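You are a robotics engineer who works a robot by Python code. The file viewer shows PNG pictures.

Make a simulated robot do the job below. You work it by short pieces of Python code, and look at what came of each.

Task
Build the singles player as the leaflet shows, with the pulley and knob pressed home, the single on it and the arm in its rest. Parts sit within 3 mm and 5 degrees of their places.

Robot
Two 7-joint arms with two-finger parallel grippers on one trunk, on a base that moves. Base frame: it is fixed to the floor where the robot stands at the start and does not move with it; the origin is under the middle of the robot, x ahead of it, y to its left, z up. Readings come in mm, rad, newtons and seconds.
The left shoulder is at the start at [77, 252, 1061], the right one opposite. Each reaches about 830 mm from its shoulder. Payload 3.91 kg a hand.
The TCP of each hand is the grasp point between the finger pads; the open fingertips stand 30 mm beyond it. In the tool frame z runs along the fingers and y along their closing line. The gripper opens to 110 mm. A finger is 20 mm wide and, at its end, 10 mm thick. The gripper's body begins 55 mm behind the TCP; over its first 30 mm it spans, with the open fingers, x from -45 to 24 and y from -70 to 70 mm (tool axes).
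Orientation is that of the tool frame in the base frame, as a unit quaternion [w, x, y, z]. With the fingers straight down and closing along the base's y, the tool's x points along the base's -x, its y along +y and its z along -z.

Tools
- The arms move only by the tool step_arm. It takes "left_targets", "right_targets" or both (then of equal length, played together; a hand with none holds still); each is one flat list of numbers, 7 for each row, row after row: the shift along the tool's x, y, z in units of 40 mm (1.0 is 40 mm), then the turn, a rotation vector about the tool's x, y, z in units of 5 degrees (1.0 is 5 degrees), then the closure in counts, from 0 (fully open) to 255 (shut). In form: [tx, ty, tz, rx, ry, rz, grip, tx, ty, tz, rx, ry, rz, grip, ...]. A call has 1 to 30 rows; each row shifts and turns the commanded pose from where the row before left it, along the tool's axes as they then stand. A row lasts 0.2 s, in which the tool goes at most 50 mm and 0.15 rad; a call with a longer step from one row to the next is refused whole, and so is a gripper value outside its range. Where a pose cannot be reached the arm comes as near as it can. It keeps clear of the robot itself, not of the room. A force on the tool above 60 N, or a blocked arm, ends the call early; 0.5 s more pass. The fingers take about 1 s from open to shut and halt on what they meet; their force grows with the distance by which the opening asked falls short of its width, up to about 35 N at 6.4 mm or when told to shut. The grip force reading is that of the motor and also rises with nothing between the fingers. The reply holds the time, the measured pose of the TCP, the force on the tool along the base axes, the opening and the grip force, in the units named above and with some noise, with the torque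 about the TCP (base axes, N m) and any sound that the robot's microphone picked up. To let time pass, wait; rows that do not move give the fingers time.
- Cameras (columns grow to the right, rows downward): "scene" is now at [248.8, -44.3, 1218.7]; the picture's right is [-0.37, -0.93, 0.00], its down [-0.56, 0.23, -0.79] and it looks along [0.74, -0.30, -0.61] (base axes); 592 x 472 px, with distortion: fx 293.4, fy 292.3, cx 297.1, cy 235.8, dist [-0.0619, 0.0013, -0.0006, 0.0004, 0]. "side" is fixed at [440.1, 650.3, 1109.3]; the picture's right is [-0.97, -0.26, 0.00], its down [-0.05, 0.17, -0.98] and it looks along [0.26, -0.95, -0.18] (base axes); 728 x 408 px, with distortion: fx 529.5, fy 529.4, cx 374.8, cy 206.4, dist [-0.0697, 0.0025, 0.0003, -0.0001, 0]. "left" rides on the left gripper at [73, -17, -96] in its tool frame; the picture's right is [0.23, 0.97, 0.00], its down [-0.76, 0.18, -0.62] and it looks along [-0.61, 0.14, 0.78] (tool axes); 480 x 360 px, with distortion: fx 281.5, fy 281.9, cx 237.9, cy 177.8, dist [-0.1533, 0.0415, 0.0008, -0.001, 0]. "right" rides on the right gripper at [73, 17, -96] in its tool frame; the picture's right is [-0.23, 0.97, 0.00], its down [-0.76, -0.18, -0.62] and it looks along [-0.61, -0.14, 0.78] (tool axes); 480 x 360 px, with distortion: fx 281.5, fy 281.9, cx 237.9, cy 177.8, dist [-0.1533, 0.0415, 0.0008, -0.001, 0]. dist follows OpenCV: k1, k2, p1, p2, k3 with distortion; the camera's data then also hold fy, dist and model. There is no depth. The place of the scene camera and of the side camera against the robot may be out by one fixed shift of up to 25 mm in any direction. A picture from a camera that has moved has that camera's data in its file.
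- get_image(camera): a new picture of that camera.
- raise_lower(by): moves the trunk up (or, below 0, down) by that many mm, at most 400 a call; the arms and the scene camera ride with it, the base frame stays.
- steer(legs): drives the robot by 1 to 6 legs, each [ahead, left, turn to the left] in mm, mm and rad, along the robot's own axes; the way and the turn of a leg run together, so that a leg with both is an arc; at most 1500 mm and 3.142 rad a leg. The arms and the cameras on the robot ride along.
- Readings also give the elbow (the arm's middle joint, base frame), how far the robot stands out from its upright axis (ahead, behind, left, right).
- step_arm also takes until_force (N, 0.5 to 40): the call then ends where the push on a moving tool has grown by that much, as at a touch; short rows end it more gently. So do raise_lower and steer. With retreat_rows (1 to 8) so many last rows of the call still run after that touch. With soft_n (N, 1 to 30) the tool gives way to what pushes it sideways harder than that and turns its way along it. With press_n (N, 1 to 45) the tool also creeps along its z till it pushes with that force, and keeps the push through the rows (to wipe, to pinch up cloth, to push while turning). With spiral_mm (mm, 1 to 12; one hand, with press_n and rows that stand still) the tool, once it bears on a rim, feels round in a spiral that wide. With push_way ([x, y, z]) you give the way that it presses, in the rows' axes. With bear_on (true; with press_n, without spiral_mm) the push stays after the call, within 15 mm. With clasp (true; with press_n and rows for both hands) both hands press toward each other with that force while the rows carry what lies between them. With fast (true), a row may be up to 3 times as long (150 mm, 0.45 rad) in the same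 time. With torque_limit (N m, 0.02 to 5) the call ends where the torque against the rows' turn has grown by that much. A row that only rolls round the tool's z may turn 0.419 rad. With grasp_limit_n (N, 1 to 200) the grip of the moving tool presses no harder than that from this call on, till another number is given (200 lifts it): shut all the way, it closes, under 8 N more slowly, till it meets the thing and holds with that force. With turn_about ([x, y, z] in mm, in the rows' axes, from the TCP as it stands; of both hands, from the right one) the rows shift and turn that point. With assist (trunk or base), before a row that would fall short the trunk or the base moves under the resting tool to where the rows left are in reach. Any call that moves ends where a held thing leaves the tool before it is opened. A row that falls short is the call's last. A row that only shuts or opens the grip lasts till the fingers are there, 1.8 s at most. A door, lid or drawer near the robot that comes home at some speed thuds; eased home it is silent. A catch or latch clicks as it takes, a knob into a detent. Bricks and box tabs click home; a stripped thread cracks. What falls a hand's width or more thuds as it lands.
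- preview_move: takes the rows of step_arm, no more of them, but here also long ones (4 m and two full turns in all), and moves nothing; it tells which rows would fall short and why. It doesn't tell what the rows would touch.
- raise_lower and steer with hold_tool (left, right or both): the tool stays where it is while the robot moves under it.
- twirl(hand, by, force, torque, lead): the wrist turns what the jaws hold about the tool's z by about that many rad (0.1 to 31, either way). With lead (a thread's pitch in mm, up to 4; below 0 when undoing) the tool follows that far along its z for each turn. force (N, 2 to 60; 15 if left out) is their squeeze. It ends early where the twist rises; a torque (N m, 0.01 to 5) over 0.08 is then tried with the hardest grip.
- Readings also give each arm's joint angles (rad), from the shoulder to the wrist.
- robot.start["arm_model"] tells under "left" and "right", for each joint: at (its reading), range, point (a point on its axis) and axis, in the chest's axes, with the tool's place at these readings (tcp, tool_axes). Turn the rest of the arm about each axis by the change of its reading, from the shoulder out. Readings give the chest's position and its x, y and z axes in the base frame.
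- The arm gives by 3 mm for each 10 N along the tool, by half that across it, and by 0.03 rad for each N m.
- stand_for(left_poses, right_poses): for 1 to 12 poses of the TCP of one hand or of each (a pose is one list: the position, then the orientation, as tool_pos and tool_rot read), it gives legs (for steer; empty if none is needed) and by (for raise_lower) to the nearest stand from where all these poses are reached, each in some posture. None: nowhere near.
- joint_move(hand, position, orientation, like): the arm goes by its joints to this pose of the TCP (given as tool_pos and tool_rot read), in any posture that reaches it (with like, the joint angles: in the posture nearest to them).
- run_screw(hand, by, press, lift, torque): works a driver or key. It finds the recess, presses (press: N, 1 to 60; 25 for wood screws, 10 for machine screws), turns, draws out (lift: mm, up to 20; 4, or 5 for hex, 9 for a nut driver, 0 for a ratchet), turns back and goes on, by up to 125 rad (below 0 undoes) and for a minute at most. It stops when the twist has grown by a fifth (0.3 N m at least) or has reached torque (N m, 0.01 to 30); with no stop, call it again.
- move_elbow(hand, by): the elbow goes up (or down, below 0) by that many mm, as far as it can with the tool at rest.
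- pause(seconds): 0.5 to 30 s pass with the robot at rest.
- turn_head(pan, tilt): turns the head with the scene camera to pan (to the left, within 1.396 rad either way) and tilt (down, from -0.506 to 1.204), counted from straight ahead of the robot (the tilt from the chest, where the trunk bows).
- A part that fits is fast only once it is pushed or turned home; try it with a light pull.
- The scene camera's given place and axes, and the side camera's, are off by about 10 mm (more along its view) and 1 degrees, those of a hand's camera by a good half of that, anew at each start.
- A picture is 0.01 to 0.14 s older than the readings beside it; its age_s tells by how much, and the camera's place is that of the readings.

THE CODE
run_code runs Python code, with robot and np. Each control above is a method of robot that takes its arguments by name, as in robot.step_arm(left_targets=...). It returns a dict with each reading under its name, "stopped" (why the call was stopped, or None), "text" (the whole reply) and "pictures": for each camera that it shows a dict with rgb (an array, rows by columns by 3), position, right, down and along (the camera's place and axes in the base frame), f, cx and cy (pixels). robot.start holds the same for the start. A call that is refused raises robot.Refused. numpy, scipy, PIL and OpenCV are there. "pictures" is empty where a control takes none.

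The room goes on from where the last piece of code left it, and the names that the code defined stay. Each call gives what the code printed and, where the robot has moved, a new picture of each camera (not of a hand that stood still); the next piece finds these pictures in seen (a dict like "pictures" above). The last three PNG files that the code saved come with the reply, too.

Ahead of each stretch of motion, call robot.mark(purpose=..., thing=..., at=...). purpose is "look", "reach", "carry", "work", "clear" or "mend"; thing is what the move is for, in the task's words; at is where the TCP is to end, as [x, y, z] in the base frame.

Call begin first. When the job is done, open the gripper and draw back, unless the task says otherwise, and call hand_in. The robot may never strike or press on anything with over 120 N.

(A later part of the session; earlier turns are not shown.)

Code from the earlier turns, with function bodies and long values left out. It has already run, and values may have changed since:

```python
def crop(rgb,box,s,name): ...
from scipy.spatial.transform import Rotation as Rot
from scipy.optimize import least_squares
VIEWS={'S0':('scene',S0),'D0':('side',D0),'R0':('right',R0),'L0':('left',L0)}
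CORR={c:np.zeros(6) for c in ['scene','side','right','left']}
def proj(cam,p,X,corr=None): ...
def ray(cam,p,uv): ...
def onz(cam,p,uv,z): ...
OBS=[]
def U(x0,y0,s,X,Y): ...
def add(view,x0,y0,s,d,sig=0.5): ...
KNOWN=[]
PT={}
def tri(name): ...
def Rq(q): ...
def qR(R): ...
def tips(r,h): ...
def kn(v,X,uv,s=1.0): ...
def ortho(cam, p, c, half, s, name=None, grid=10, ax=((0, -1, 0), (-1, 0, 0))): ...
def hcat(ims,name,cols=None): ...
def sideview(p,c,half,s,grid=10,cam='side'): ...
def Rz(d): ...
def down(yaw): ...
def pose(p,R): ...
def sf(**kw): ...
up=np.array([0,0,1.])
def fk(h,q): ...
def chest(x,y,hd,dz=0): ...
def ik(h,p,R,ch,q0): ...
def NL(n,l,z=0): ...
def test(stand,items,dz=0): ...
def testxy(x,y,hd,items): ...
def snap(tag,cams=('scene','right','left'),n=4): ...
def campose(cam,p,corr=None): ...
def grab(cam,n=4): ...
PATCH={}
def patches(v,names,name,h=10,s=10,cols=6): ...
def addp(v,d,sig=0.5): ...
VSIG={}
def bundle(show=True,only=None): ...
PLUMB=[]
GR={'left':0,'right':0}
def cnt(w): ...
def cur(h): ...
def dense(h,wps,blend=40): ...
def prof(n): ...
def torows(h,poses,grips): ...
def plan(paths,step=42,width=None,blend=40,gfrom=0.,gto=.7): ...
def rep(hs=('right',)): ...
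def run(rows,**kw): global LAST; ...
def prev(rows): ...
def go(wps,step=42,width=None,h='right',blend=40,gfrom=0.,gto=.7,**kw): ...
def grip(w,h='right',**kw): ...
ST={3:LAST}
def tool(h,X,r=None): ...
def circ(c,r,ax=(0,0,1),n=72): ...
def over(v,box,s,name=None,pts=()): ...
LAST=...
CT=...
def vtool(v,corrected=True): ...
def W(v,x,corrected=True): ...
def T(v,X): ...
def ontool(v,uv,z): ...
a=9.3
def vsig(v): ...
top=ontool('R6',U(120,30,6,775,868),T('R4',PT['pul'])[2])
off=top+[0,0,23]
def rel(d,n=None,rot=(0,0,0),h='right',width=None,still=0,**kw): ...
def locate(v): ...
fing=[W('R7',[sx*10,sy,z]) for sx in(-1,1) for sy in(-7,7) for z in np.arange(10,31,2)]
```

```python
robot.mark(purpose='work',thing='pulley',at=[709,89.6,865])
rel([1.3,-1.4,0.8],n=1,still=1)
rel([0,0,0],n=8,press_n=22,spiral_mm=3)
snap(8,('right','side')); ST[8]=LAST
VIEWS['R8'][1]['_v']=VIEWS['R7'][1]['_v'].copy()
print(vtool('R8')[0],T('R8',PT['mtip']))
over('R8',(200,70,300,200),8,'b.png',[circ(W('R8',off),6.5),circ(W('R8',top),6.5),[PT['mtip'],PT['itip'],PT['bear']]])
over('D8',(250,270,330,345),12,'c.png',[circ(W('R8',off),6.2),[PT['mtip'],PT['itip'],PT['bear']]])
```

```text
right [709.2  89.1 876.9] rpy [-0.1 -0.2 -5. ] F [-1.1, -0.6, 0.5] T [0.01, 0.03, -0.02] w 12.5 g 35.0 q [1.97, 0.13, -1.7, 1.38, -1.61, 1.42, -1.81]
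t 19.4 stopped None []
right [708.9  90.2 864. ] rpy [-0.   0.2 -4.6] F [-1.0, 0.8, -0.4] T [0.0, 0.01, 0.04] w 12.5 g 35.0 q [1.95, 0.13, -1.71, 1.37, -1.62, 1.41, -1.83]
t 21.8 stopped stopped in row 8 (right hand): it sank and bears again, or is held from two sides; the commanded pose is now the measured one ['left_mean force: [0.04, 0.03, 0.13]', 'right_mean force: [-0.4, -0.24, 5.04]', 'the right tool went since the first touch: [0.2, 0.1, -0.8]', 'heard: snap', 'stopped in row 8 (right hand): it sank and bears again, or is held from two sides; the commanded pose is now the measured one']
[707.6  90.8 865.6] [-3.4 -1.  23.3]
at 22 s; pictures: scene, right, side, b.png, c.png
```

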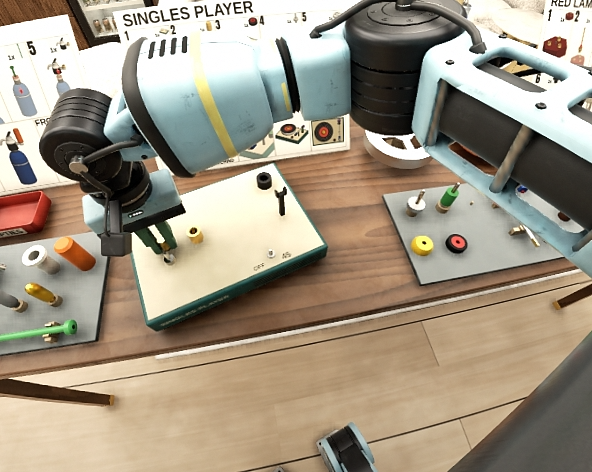

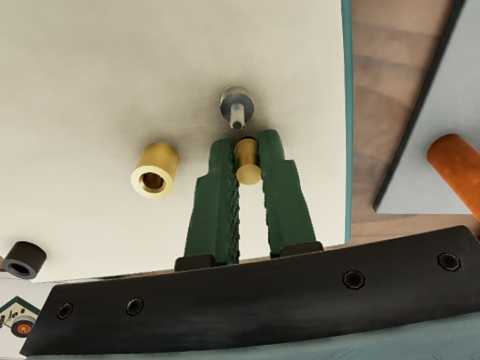

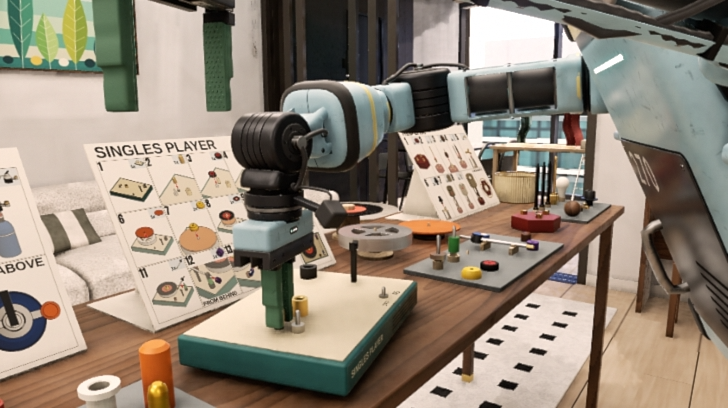

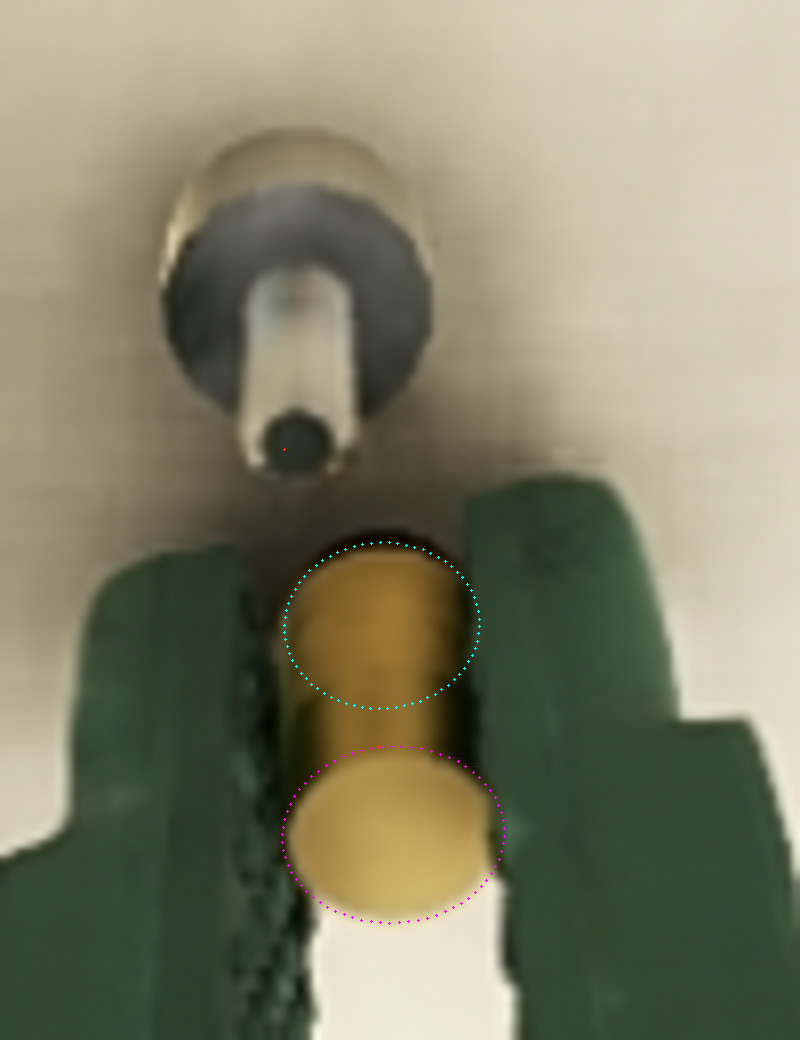

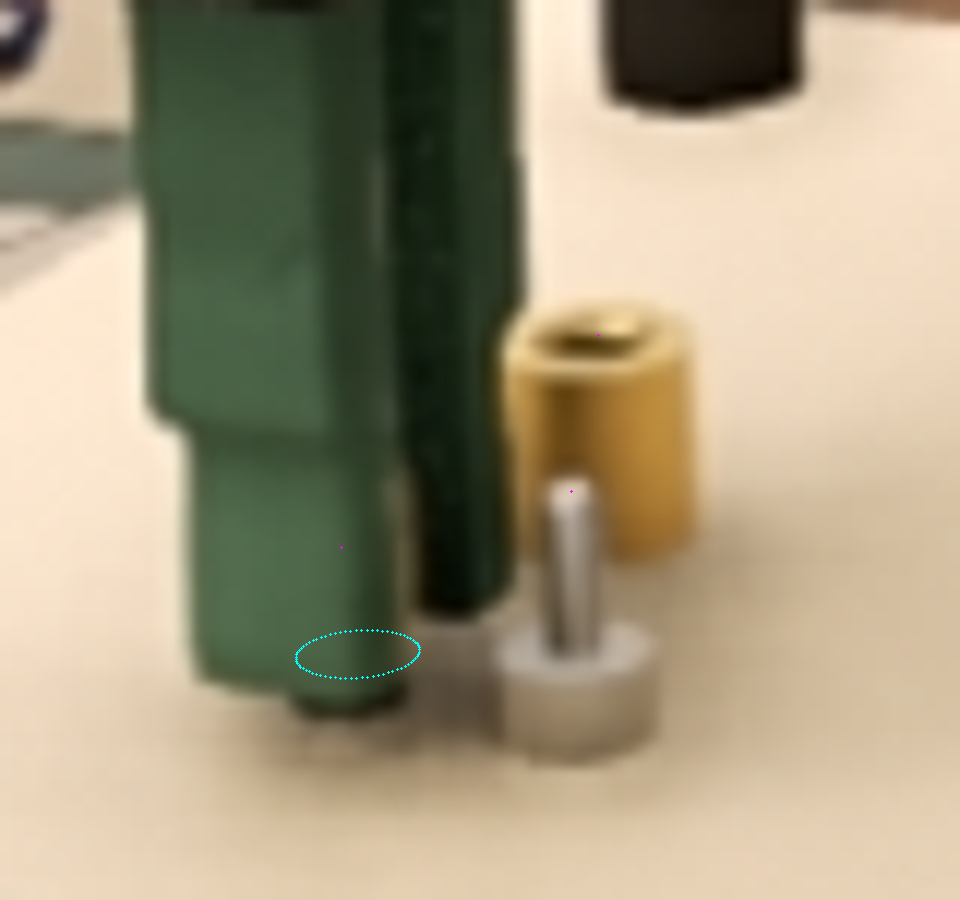

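```python
rel([0,0,-1.6],n=2,still=2,until_force=4)
```

```text
right [708.9  90.2 864. ] rpy [-0.   0.2 -4.6] F [-0.1, -0.3, 0.2] T [0.01, 0.05, 0.0] w 12.5 g 34.9 q [1.95, 0.13, -1.71, 1.37, -1.62, 1.41, -1.83]
t 23.1 stopped stopped in row 4 (right hand): the force on the tool changed by as much as was asked; the commanded pose now lies on the row's line, as far along as the tool got ['left_mean force: [-0.76, 0.16, -0.05]', 'right_mean force: [-3.52, -1.21, -2.71]', "stopped in row 4 (right hand): the force on the tool changed by as much as was asked; the commanded pose now lies on the row's line, as far along as the tool got"]
at 23 s; pictures: scene, side
```

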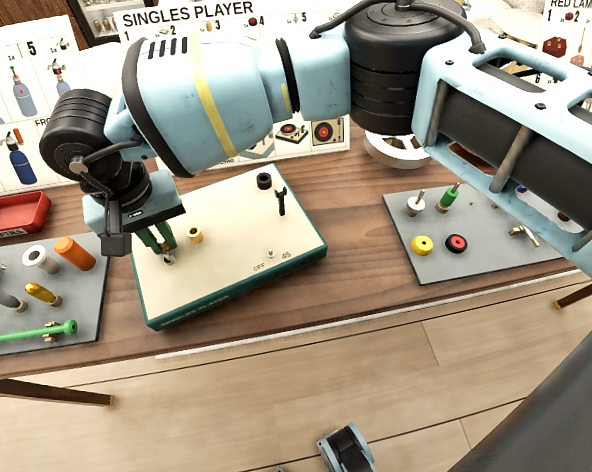

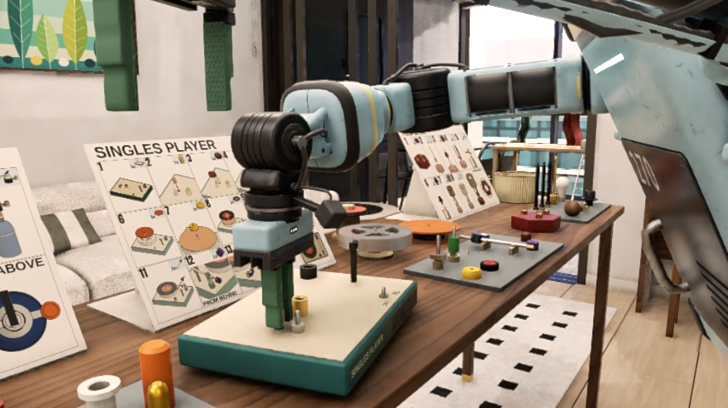

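```python
p,R=cur('right')
robot.mark(purpose='clear',thing='pulley',at=(p+up*60).tolist())
grip(28)
tg=PT['idl']*[1,1,0]+up*858
robot.mark(purpose='reach',thing='idler wheel',at=(tg-up*38).tolist())
go([(p+up*115,R),(tg+up*115,down(-42)),(tg,down(-45))],width=54,blend=60,gfrom=.2)
LAST=robot.pause(seconds=0.5)
snap(9,('right','side')); ST[9]=LAST
patches('R9',['idl','yel','sptip','pitip','peg','tFL','tBL','afront','hub','pur','arear'],'a.png',h=25,s=7,cols=4)
over('D9',(250,270,330,345),10,'c.png')
```

```text
right [708.9  90.2 864.1] rpy [-0.   0.2 -4.6] F [-0.2, -0.8, -0.5] T [0.01, -0.01, 0.01] w 28.0 g 0.1 q [1.95, 0.13, -1.71, 1.37, -1.62, 1.41, -1.83]
t 23.7 stopped None ['left_mean force: [-0.07, 0.02, 0.07]', 'right_mean force: [-0.2, -0.03, 0.08]']
right [ 477.8 -356.4  855.8] rpy [  0.1   0.  -44.7] F [0.0, 0.2, 0.0] T [-0.02, 0.01, 0.02] w 52.9 g 0.0 q [1.96, 1.74, -1.84, 2.33, -1.81, 1.31, -1.75]
t 28.1 stopped None []
at 29 s; pictures: scene, right, side, a.png, c.png
```

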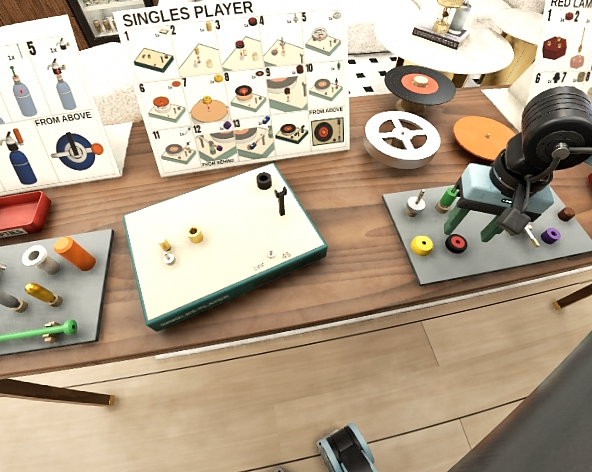

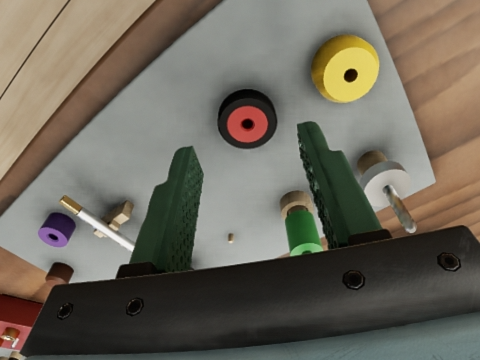

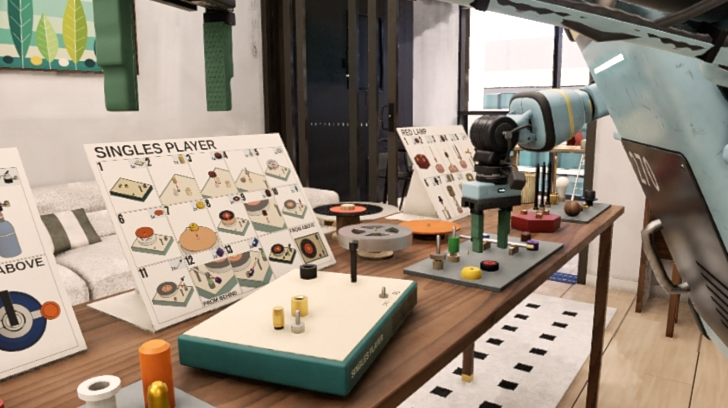

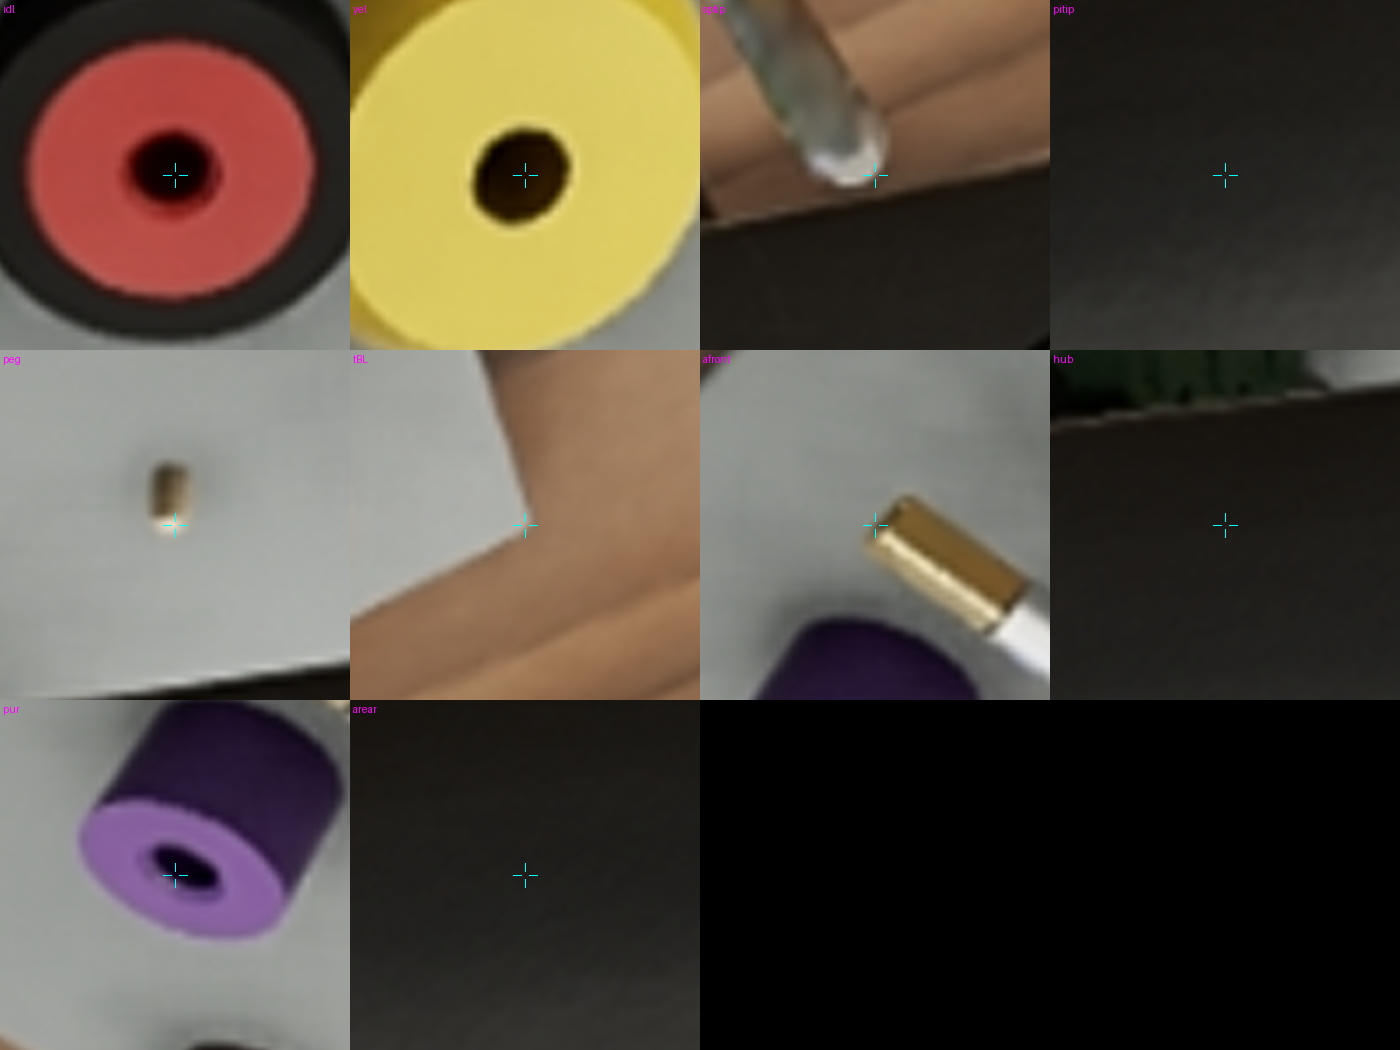

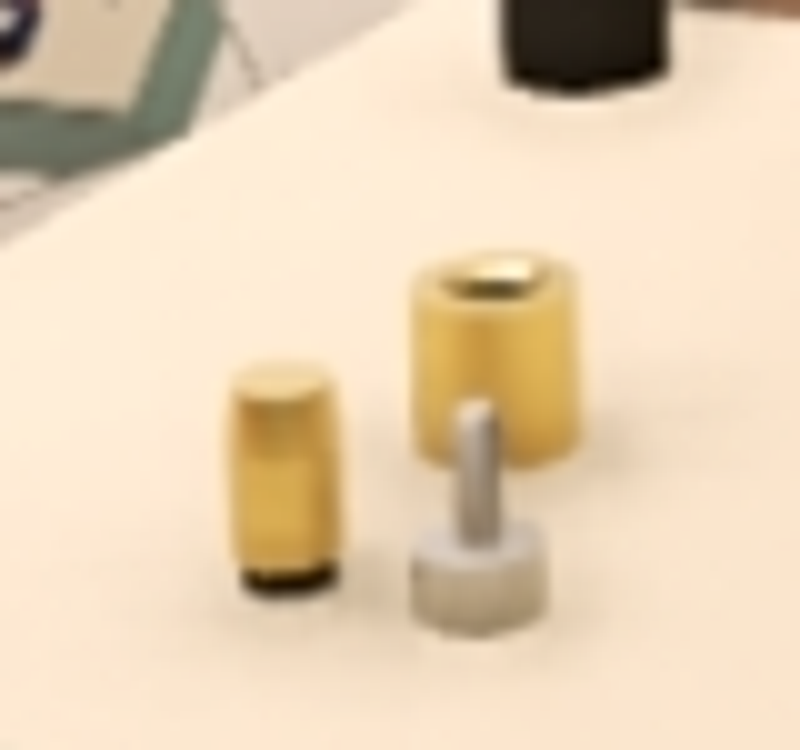

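```python
addp('R9',dict(idl=(171,172),yel=(522,177),sptip=(850,155),peg=(169,523),tBL=(531,526),pur=(180,872),afront=(884,517)),0.4)
bundle(only=('idl','yel','sptip','tBL'))
d=T('R9',PT['idl']); print(vtool('R9')[0],d)
rel(d-[0,0,19],n=4,still=1)
grip(0,grasp_limit_n=20)
snap(10,('right',)); ST[10]=LAST
VIEWS['R10'][1]['_v']=VIEWS['R9'][1]['_v'].copy()
print(vtool('R10')[0],T('R10',PT['idl']))
patches('R10',['idl','yel','sptip','peg','tBL','afront','pur'],'a.png',h=35,s=5,cols=4)
```

```text
S0 rms 0.27 [-1.5  1.3 -1.2] [] | D0 rms 0.31 [ 0. -0. -0.] [] | R0 rms 0.27 [-0.4  0.1  0.4] [] | L0 rms 0.43 [-0.1  0.2  1.1] [('itip', [0.2, 1.3])] | S2 rms 0.18 [ 3.9 -1.3 -1.8] [] | R2 rms 0.25 [0.5 1.  0.1] [] | R3 rms 0.10 [ 0.5  0.2 -0. ] [] | R4 rms 0.09 [ 1.5 -0.6 -1.3] [] | R6 rms 0.12 [-1.1 -1.9  1.4] [] | R7 rms 0.16 [-0.9 -0.1  1.8] [] | R9 rms 0.17 [0.  0.1 1. ] [] | 
scene [-9.6 -0.5 27.2] [-0.7, 0.08, -0.89] sd [4.4 4.4 4.4]
side [-1.9 21.6  6. ] [-0.02, 0.49, 0.23] sd [1.3 1.3 2.6]
right [-4.6 -4.3 -0.4] [0.4, -0.07, 0.23] sd [0.4 0.5 0.5]
left [ 0.3 -2.2 -4. ] [0.08, -0.21, -0.26] sd [1.  0.8 0.6]
tBL [ 639.1 -318.   785.9] [1.1 1.  1.2]
yel [ 507.  -297.1  802.4] [0.8 0.8 1.2]
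idl [ 476.7 -353.4  800.5] [0.8 1.  1.4]
sptip [ 574.4 -335.6  852.1] [1.  0.9 1.1]
[ 476.4 -354.7  857.7] [ 0.7  1.  57.3]
right [ 477.2 -350.7  819.5] rpy [  0.1   0.  -44.7] F [0.1, 2.0, -1.4] T [-0.03, -0.03, -0.02] w 52.9 g 0.0 q [1.89, 1.68, -1.91, 2.3, -1.89, 1.2, -1.7]
t 29.8 stopped None []
right [ 477.2 -350.7  819.5] rpy [  0.1  -0.1 -45. ] F [-0.7, -0.8, 0.2] T [0.01, -0.02, -0.02] w 34.9 g 20.9 q [1.89, 1.68, -1.91, 2.3, -1.89, 1.2, -1.7]
t 31.3 stopped None ['left_mean force: [-0.04, -0.26, -0.21]', 'right_mean force: [-0.1, 0.22, -0.08]']
[ 476.8 -351.1  821. ] [-1.6 -1.7 20.6]
at 31 s; pictures: scene, right, side, a.png
```

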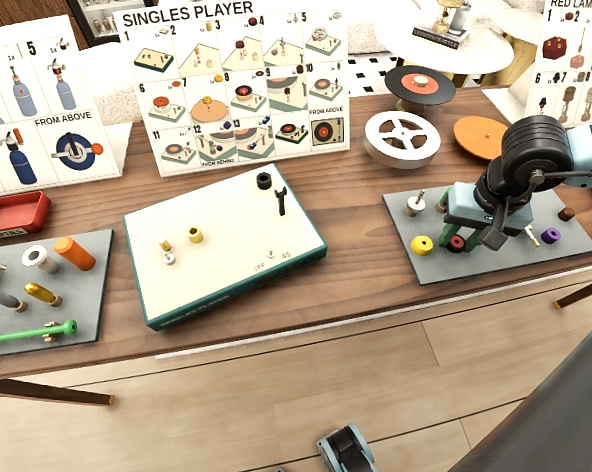

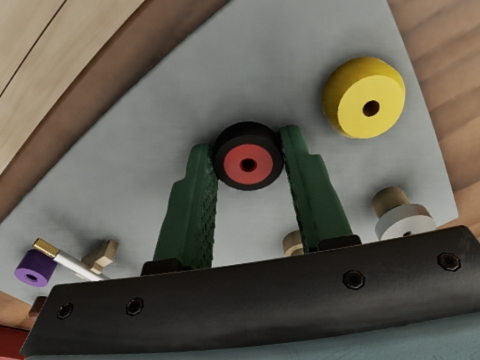

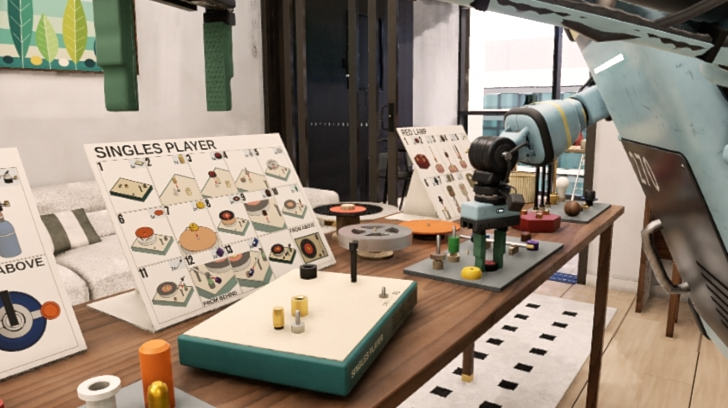

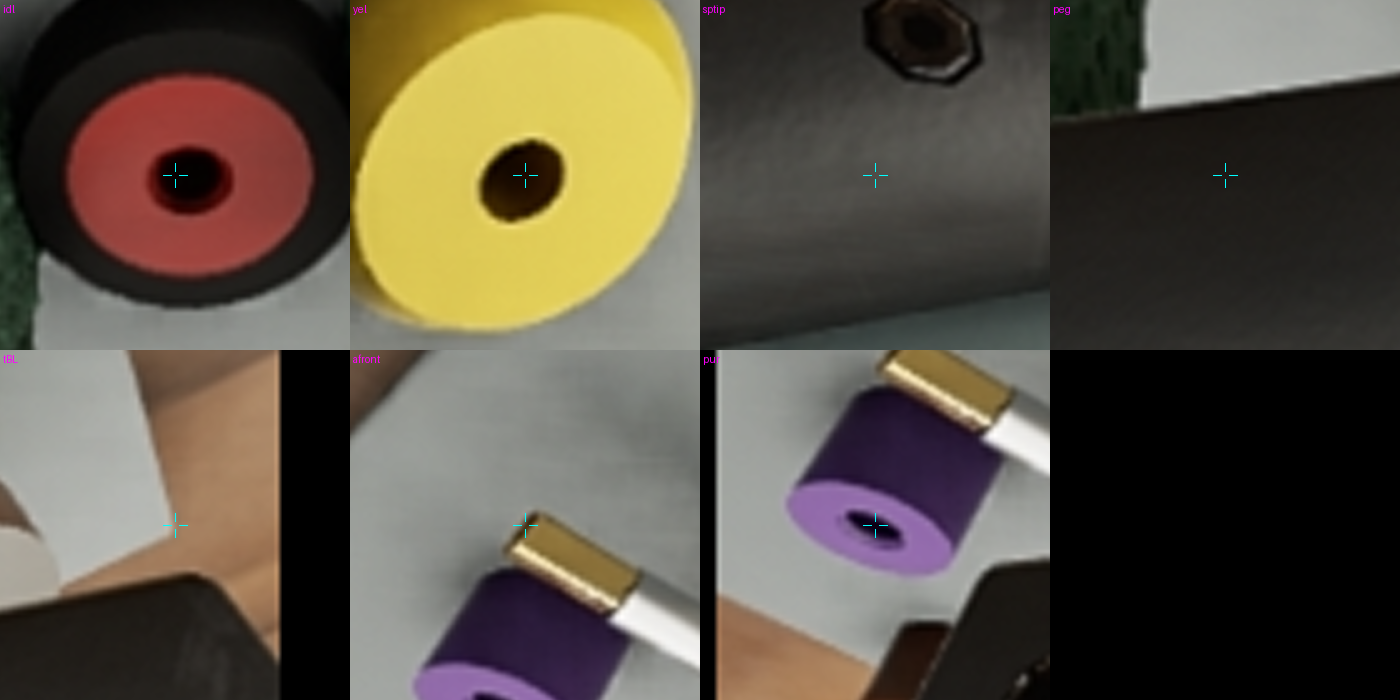

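```python
def puv(v,n,XY):
    for m,uv,c,s in PATCH[v]:
        if m==n: return uv+(np.array(XY)-c)/s
addp('R10',dict(yel=(522,181),tBL=(172,535),afront=(520,532),pur=(870,530)),0.4); locate('R10')
top=ontool('R10',puv('R10','idl',(190,180)),T('R10',PT['idl'])[2]); off=top+[0,0,14.5]; print(top)
Rp=down(-5); tgt=PT['itip']+up*14-Rp@off
robot.mark(purpose='carry',thing='idler wheel',at=(tgt-up*30).tolist())
p,R=cur('right')
go([(p+up*140,R),([tgt[0]-15,tgt[1]-30,975],down(-9)),(tgt,Rp)],blend=65)
LAST=robot.pause(seconds=0.5); print(tgt)
snap(11,('right','side')); ST[11]=LAST
PL=['itip','bear','dBL','sock','dBR','ktip','restb','dFL']
patches('R11',PL,'a.png',h=25,s=7,cols=4)
over('R11',(200,70,300,200),7,'b.png',[circ(W('R11',top),4),circ(W('R11',top),12)])
```

```text
R10 offset [0.2 0.6 0.3] [0.07, 0.13, 0.06] res [-0.   0.5  0.2 -0.6 -0.1 -0.2 -0.   0.1]
[-2.  -0.3 19.8]
right [684.   91.  897.1] rpy [ 0.1  0.1 -4.9] F [-1.6, -0.2, -0.7] T [-0.03, -0.02, 0.0] w 34.9 g 20.8 q [2.0, 0.17, -1.68, 1.5, -1.6, 1.46, -1.72]
t 35.6 stopped None []
[682.3  92.6 900. ]
at 36 s; pictures: scene, right, side, a.png, b.png
```

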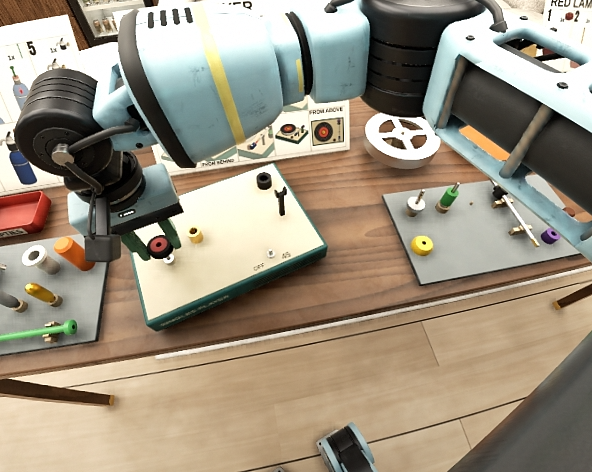

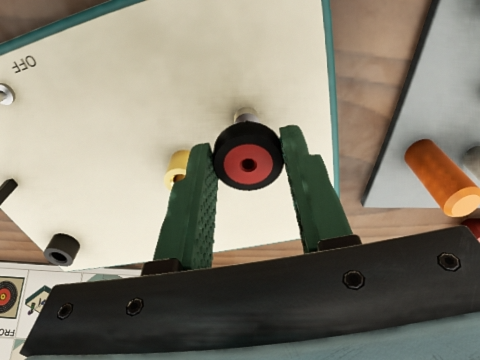

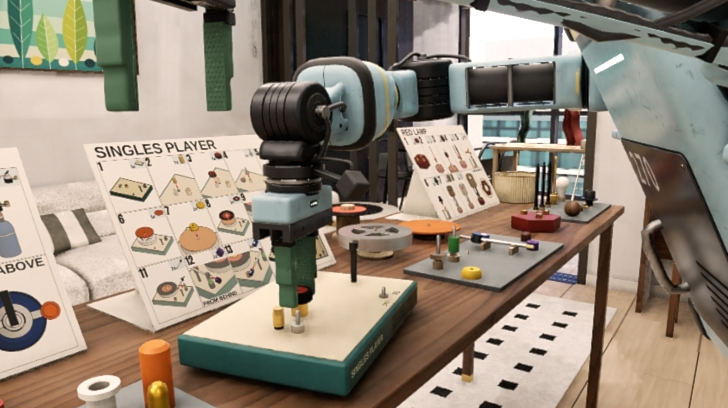

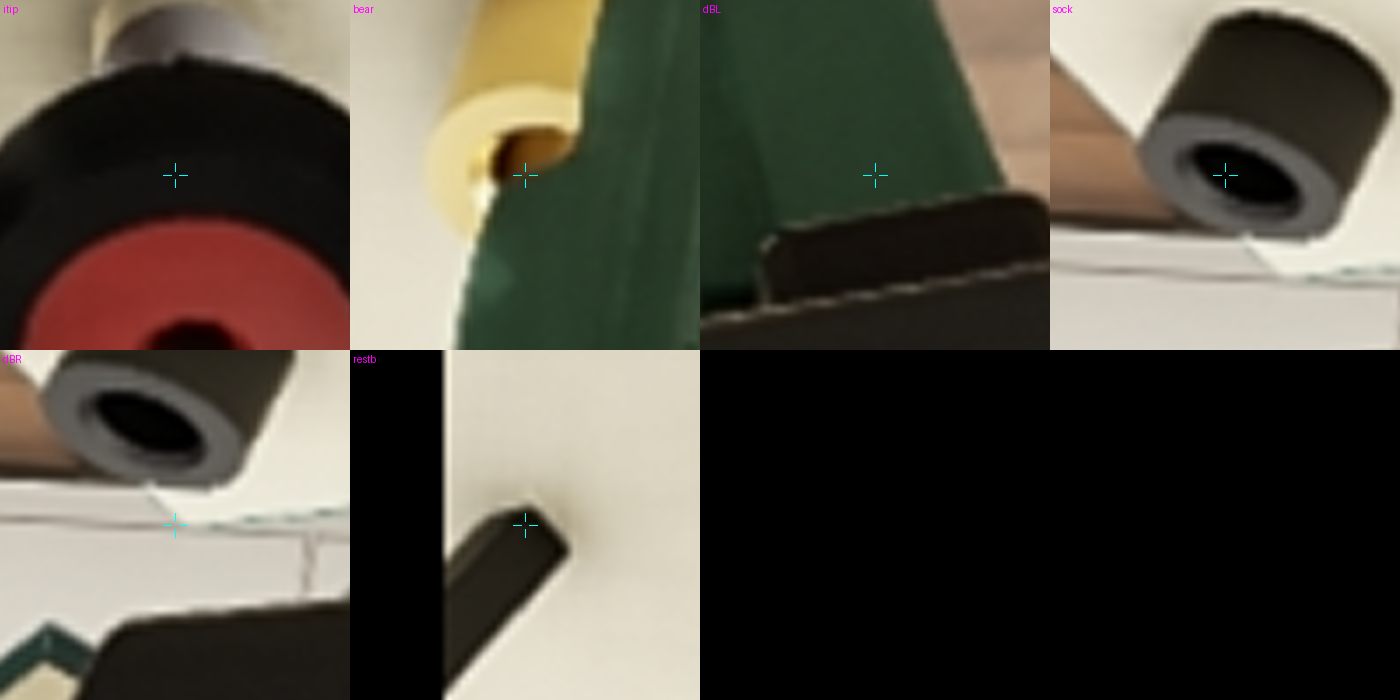

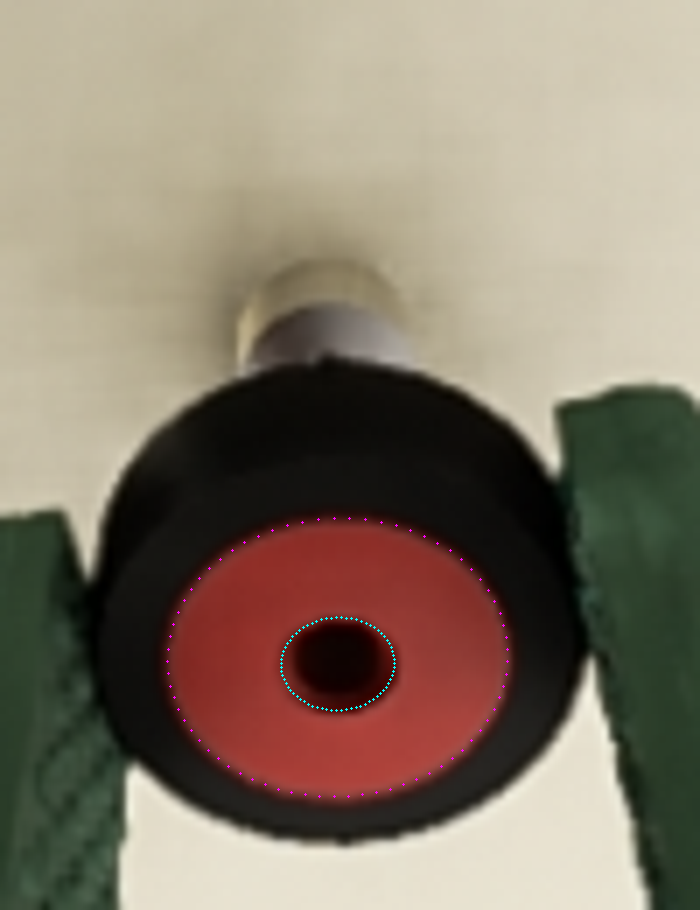

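```python
addp('R6',dict(itop=(586,104)),0.5); addp('R7',dict(itop=(503,80)),0.5); PLUMB.append(('itop','itip')); PT['itop']=PT['itip']-up*18
add('R6',200,70,8,dict(itop=(345,131))); add('D0',250,270,10,dict(itop=(479,545)))
addp('R11',dict(bear=(539,177),sock=(1239,176),dBR=(186,526)),0.6); add('R11',200,70,7,dict(itop=(328,380)))
bundle(only=('itop','itip'))
d=T('R11',PT['itip'])-off; print(vtool('R11')[0],d)
over('R11',(200,70,300,200),7,'b.png',[circ(PT['itop'],8),circ(PT['itop']*[1,1,0]+up*PT['dFL'][2],8)])
over('D11',(260,270,340,345),12,'c.png',[circ(W('R11',top),18),[PT['itip'],W('R11',off)]])
```

```text
S0 rms 0.28 [-1.5  1.3 -1.2] [] | D0 rms 0.31 [ 0. -0. -0.] [('tBL', [-0.4, -1.1])] | R0 rms 0.27 [-0.4  0.2  0.4] [] | L0 rms 0.46 [-0.1  0.2  1.1] [('itip', [0.2, 1.4])] | S2 rms 0.18 [ 3.9 -1.3 -1.9] [] | R2 rms 0.25 [0.5 1.1 0.2] [] | R3 rms 0.09 [ 0.5  0.1 -0. ] [] | R4 rms 0.09 [ 1.4 -0.7 -1.2] [] | R6 rms 0.21 [-0.8 -1.8  1.1] [] | R7 rms 0.16 [-0.6  0.   1.5] [] | R9 rms 0.21 [-0.  -0.   0.8] [] | R10 rms 0.15 [0.2 0.5 0. ] [] | R11 rms 0.10 [-0.7 -0.6  0.3] [] | 
scene [-9.7 -0.4 27.2] [-0.67, 0.09, -0.89] sd [4.3 4.4 4.4]
side [-1.9 21.6  5.3] [-0.03, 0.48, 0.23] sd [1.3 1.3 2.4]
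right [-4.5 -4.4 -0.4] [0.38, -0.1, 0.22] sd [0.3 0.5 0.5]
left [ 0.3 -2.2 -4. ] [0.06, -0.2, -0.26] sd [1.  0.8 0.6]
itip [684.4  92.3 851.9] [0.9 0.8 1.1]
itop [684.4  92.3 833.9] [0.9 0.8 1.1]
[682.7  92.2 896.9] [ 0.2  0.4 10.7]
at 36 s; pictures: b.png, c.png
```

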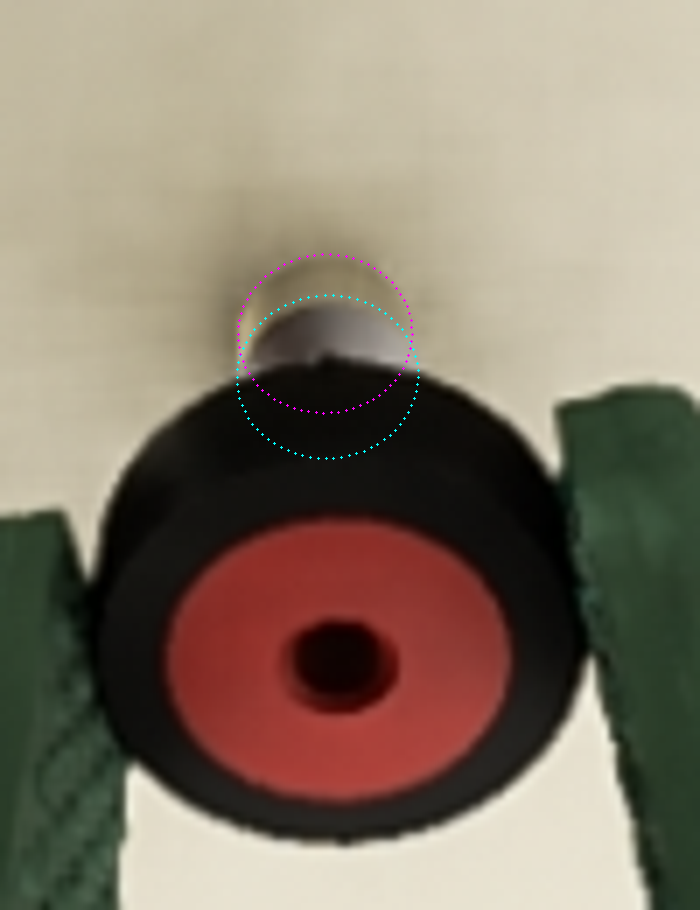

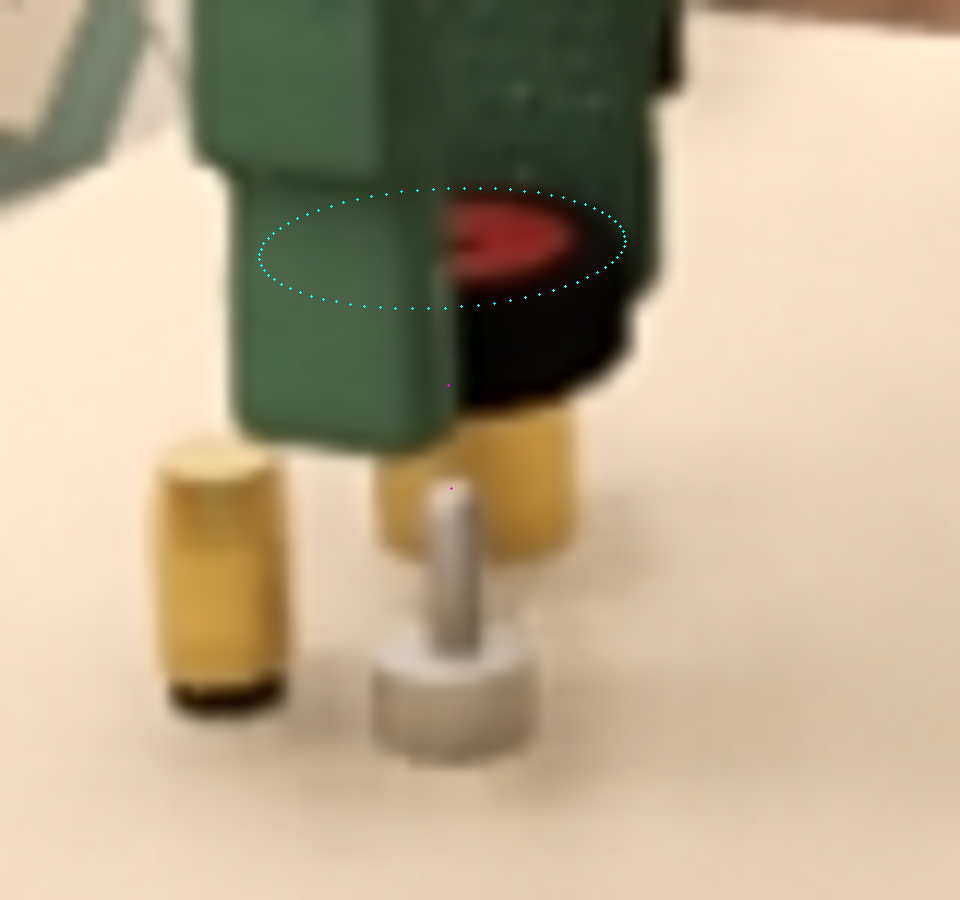

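```python
rel([0,0,0],n=14,press_n=8,spiral_mm=3)
snap(12,('right','side')); ST[12]=LAST
hcat([over('R12',(200,100,300,200),7),over('D12',(260,275,330,345),10)],'a.png')
```

```text
right [684.2  93.6 867.2] rpy [-0.9  0.5 -4.8] F [-0.8, -2.6, 2.2] T [0.01, 0.01, 0.0] w 34.9 g 20.9 q [1.95, 0.14, -1.7, 1.46, -1.63, 1.43, -1.74]
t 43.8 stopped stopped in row 14 (right hand): it sank and bears again, or is held from two sides; the commanded pose is now the measured one ['left_mean force: [0.02, -0.03, -0.06]', 'right_mean force: [0.38, 1.02, 5.24]', 'the right tool went since the first touch: [0.8, 1.1, -0.1]', 'stopped in row 14 (right hand): it sank and bears again, or is held from two sides; the commanded pose is now the measured one']
at 44 s; pictures: scene, right, side, a.png
```

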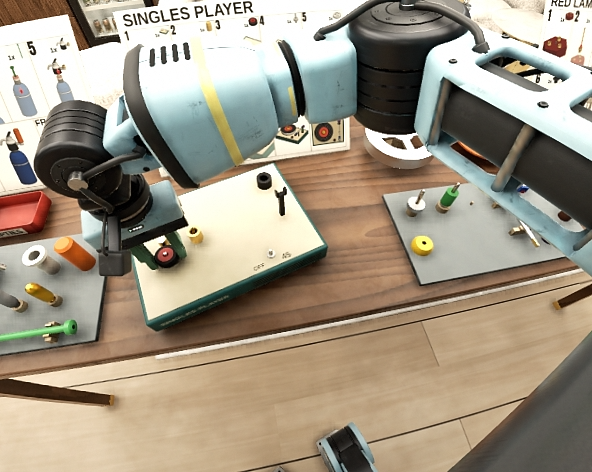

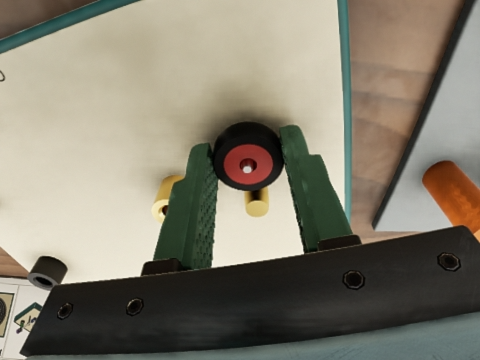

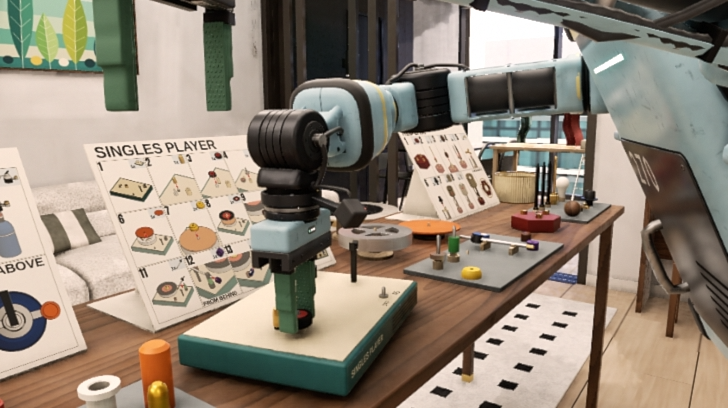

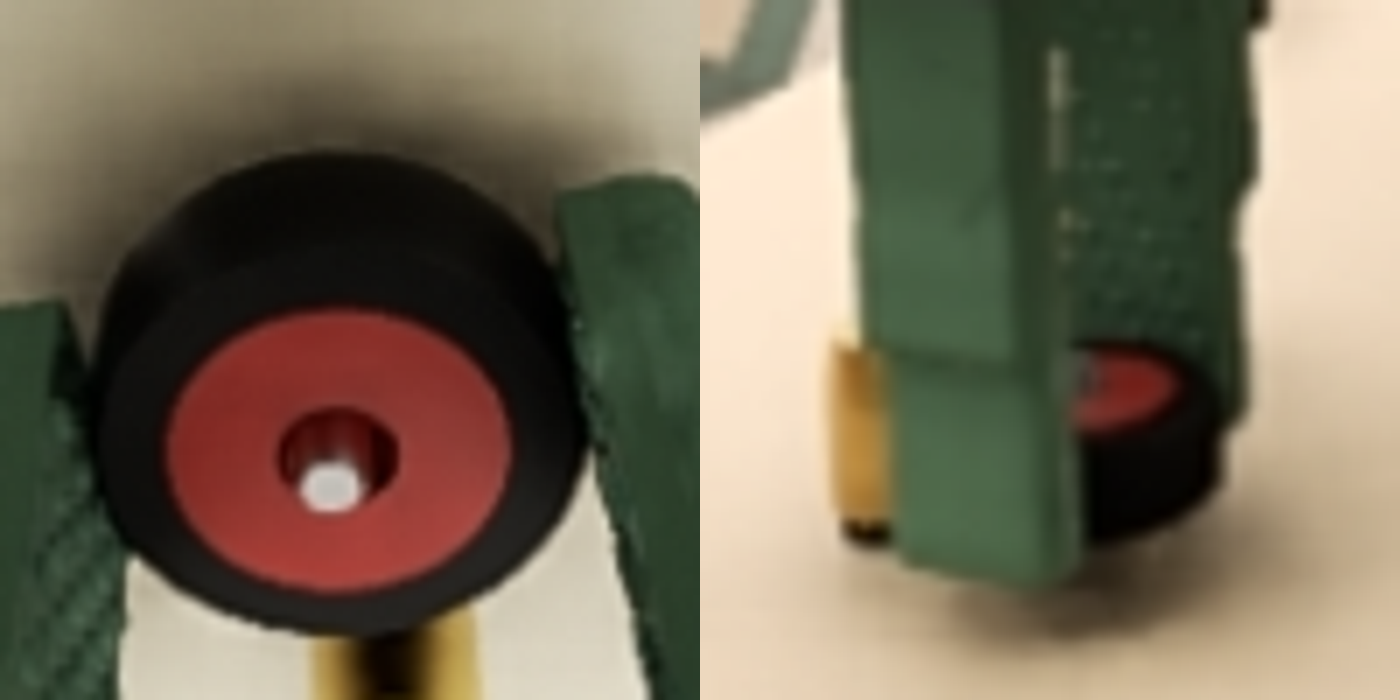

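```python
p,R=cur('right')
robot.mark(purpose='clear',thing='idler wheel',at=(p+up*60).tolist())
grip(44)
tg=PT['sptip']*[1,1,0]+up*890
robot.mark(purpose='reach',thing='spindle',at=(tg-up*40).tolist())
go([(p+up*110,down(-5)),(tg+up*85,down(-28)),(tg,down(-30))],width=30,blend=55,gfrom=.25)
LAST=robot.pause(seconds=0.5)
snap(13,('right','side')); ST[13]=LAST
patches('R13',['yel','sptip','pitip','peg','tBL','afront','hub','pur','arear','plat','matp'],'a.png',h=25,s=7,cols=4)
over('R13',(190,60,310,200),7,'b.png',[circ(PT['sptip']*[1,1,0]+up*816,16)])
over('D13',(250,270,330,345),10,'c.png')
```

```text
right [684.2  93.9 865.6] rpy [-0.9  0.4 -4.8] F [-1.0, -0.4, 0.0] T [-0.01, -0.02, -0.03] w 44.1 g 0.0 q [1.95, 0.14, -1.71, 1.46, -1.63, 1.43, -1.74]
t 44.4 stopped None ['left_mean force: [0.1, 0.09, -0.2]', 'right_mean force: [-0.7, -1.07, 0.86]']
right [ 572.3 -334.4  890.9] rpy [ -0.    0.5 -30.1] F [0.0, -0.3, -0.2] T [0.05, 0.0, 0.02] w 29.8 g 0.1 q [1.89, 1.45, -1.62, 2.1, -1.67, 1.42, -1.96]
t 48.4 stopped None []
at 49 s; pictures: scene, right, side, a.png, b.png, c.png
```

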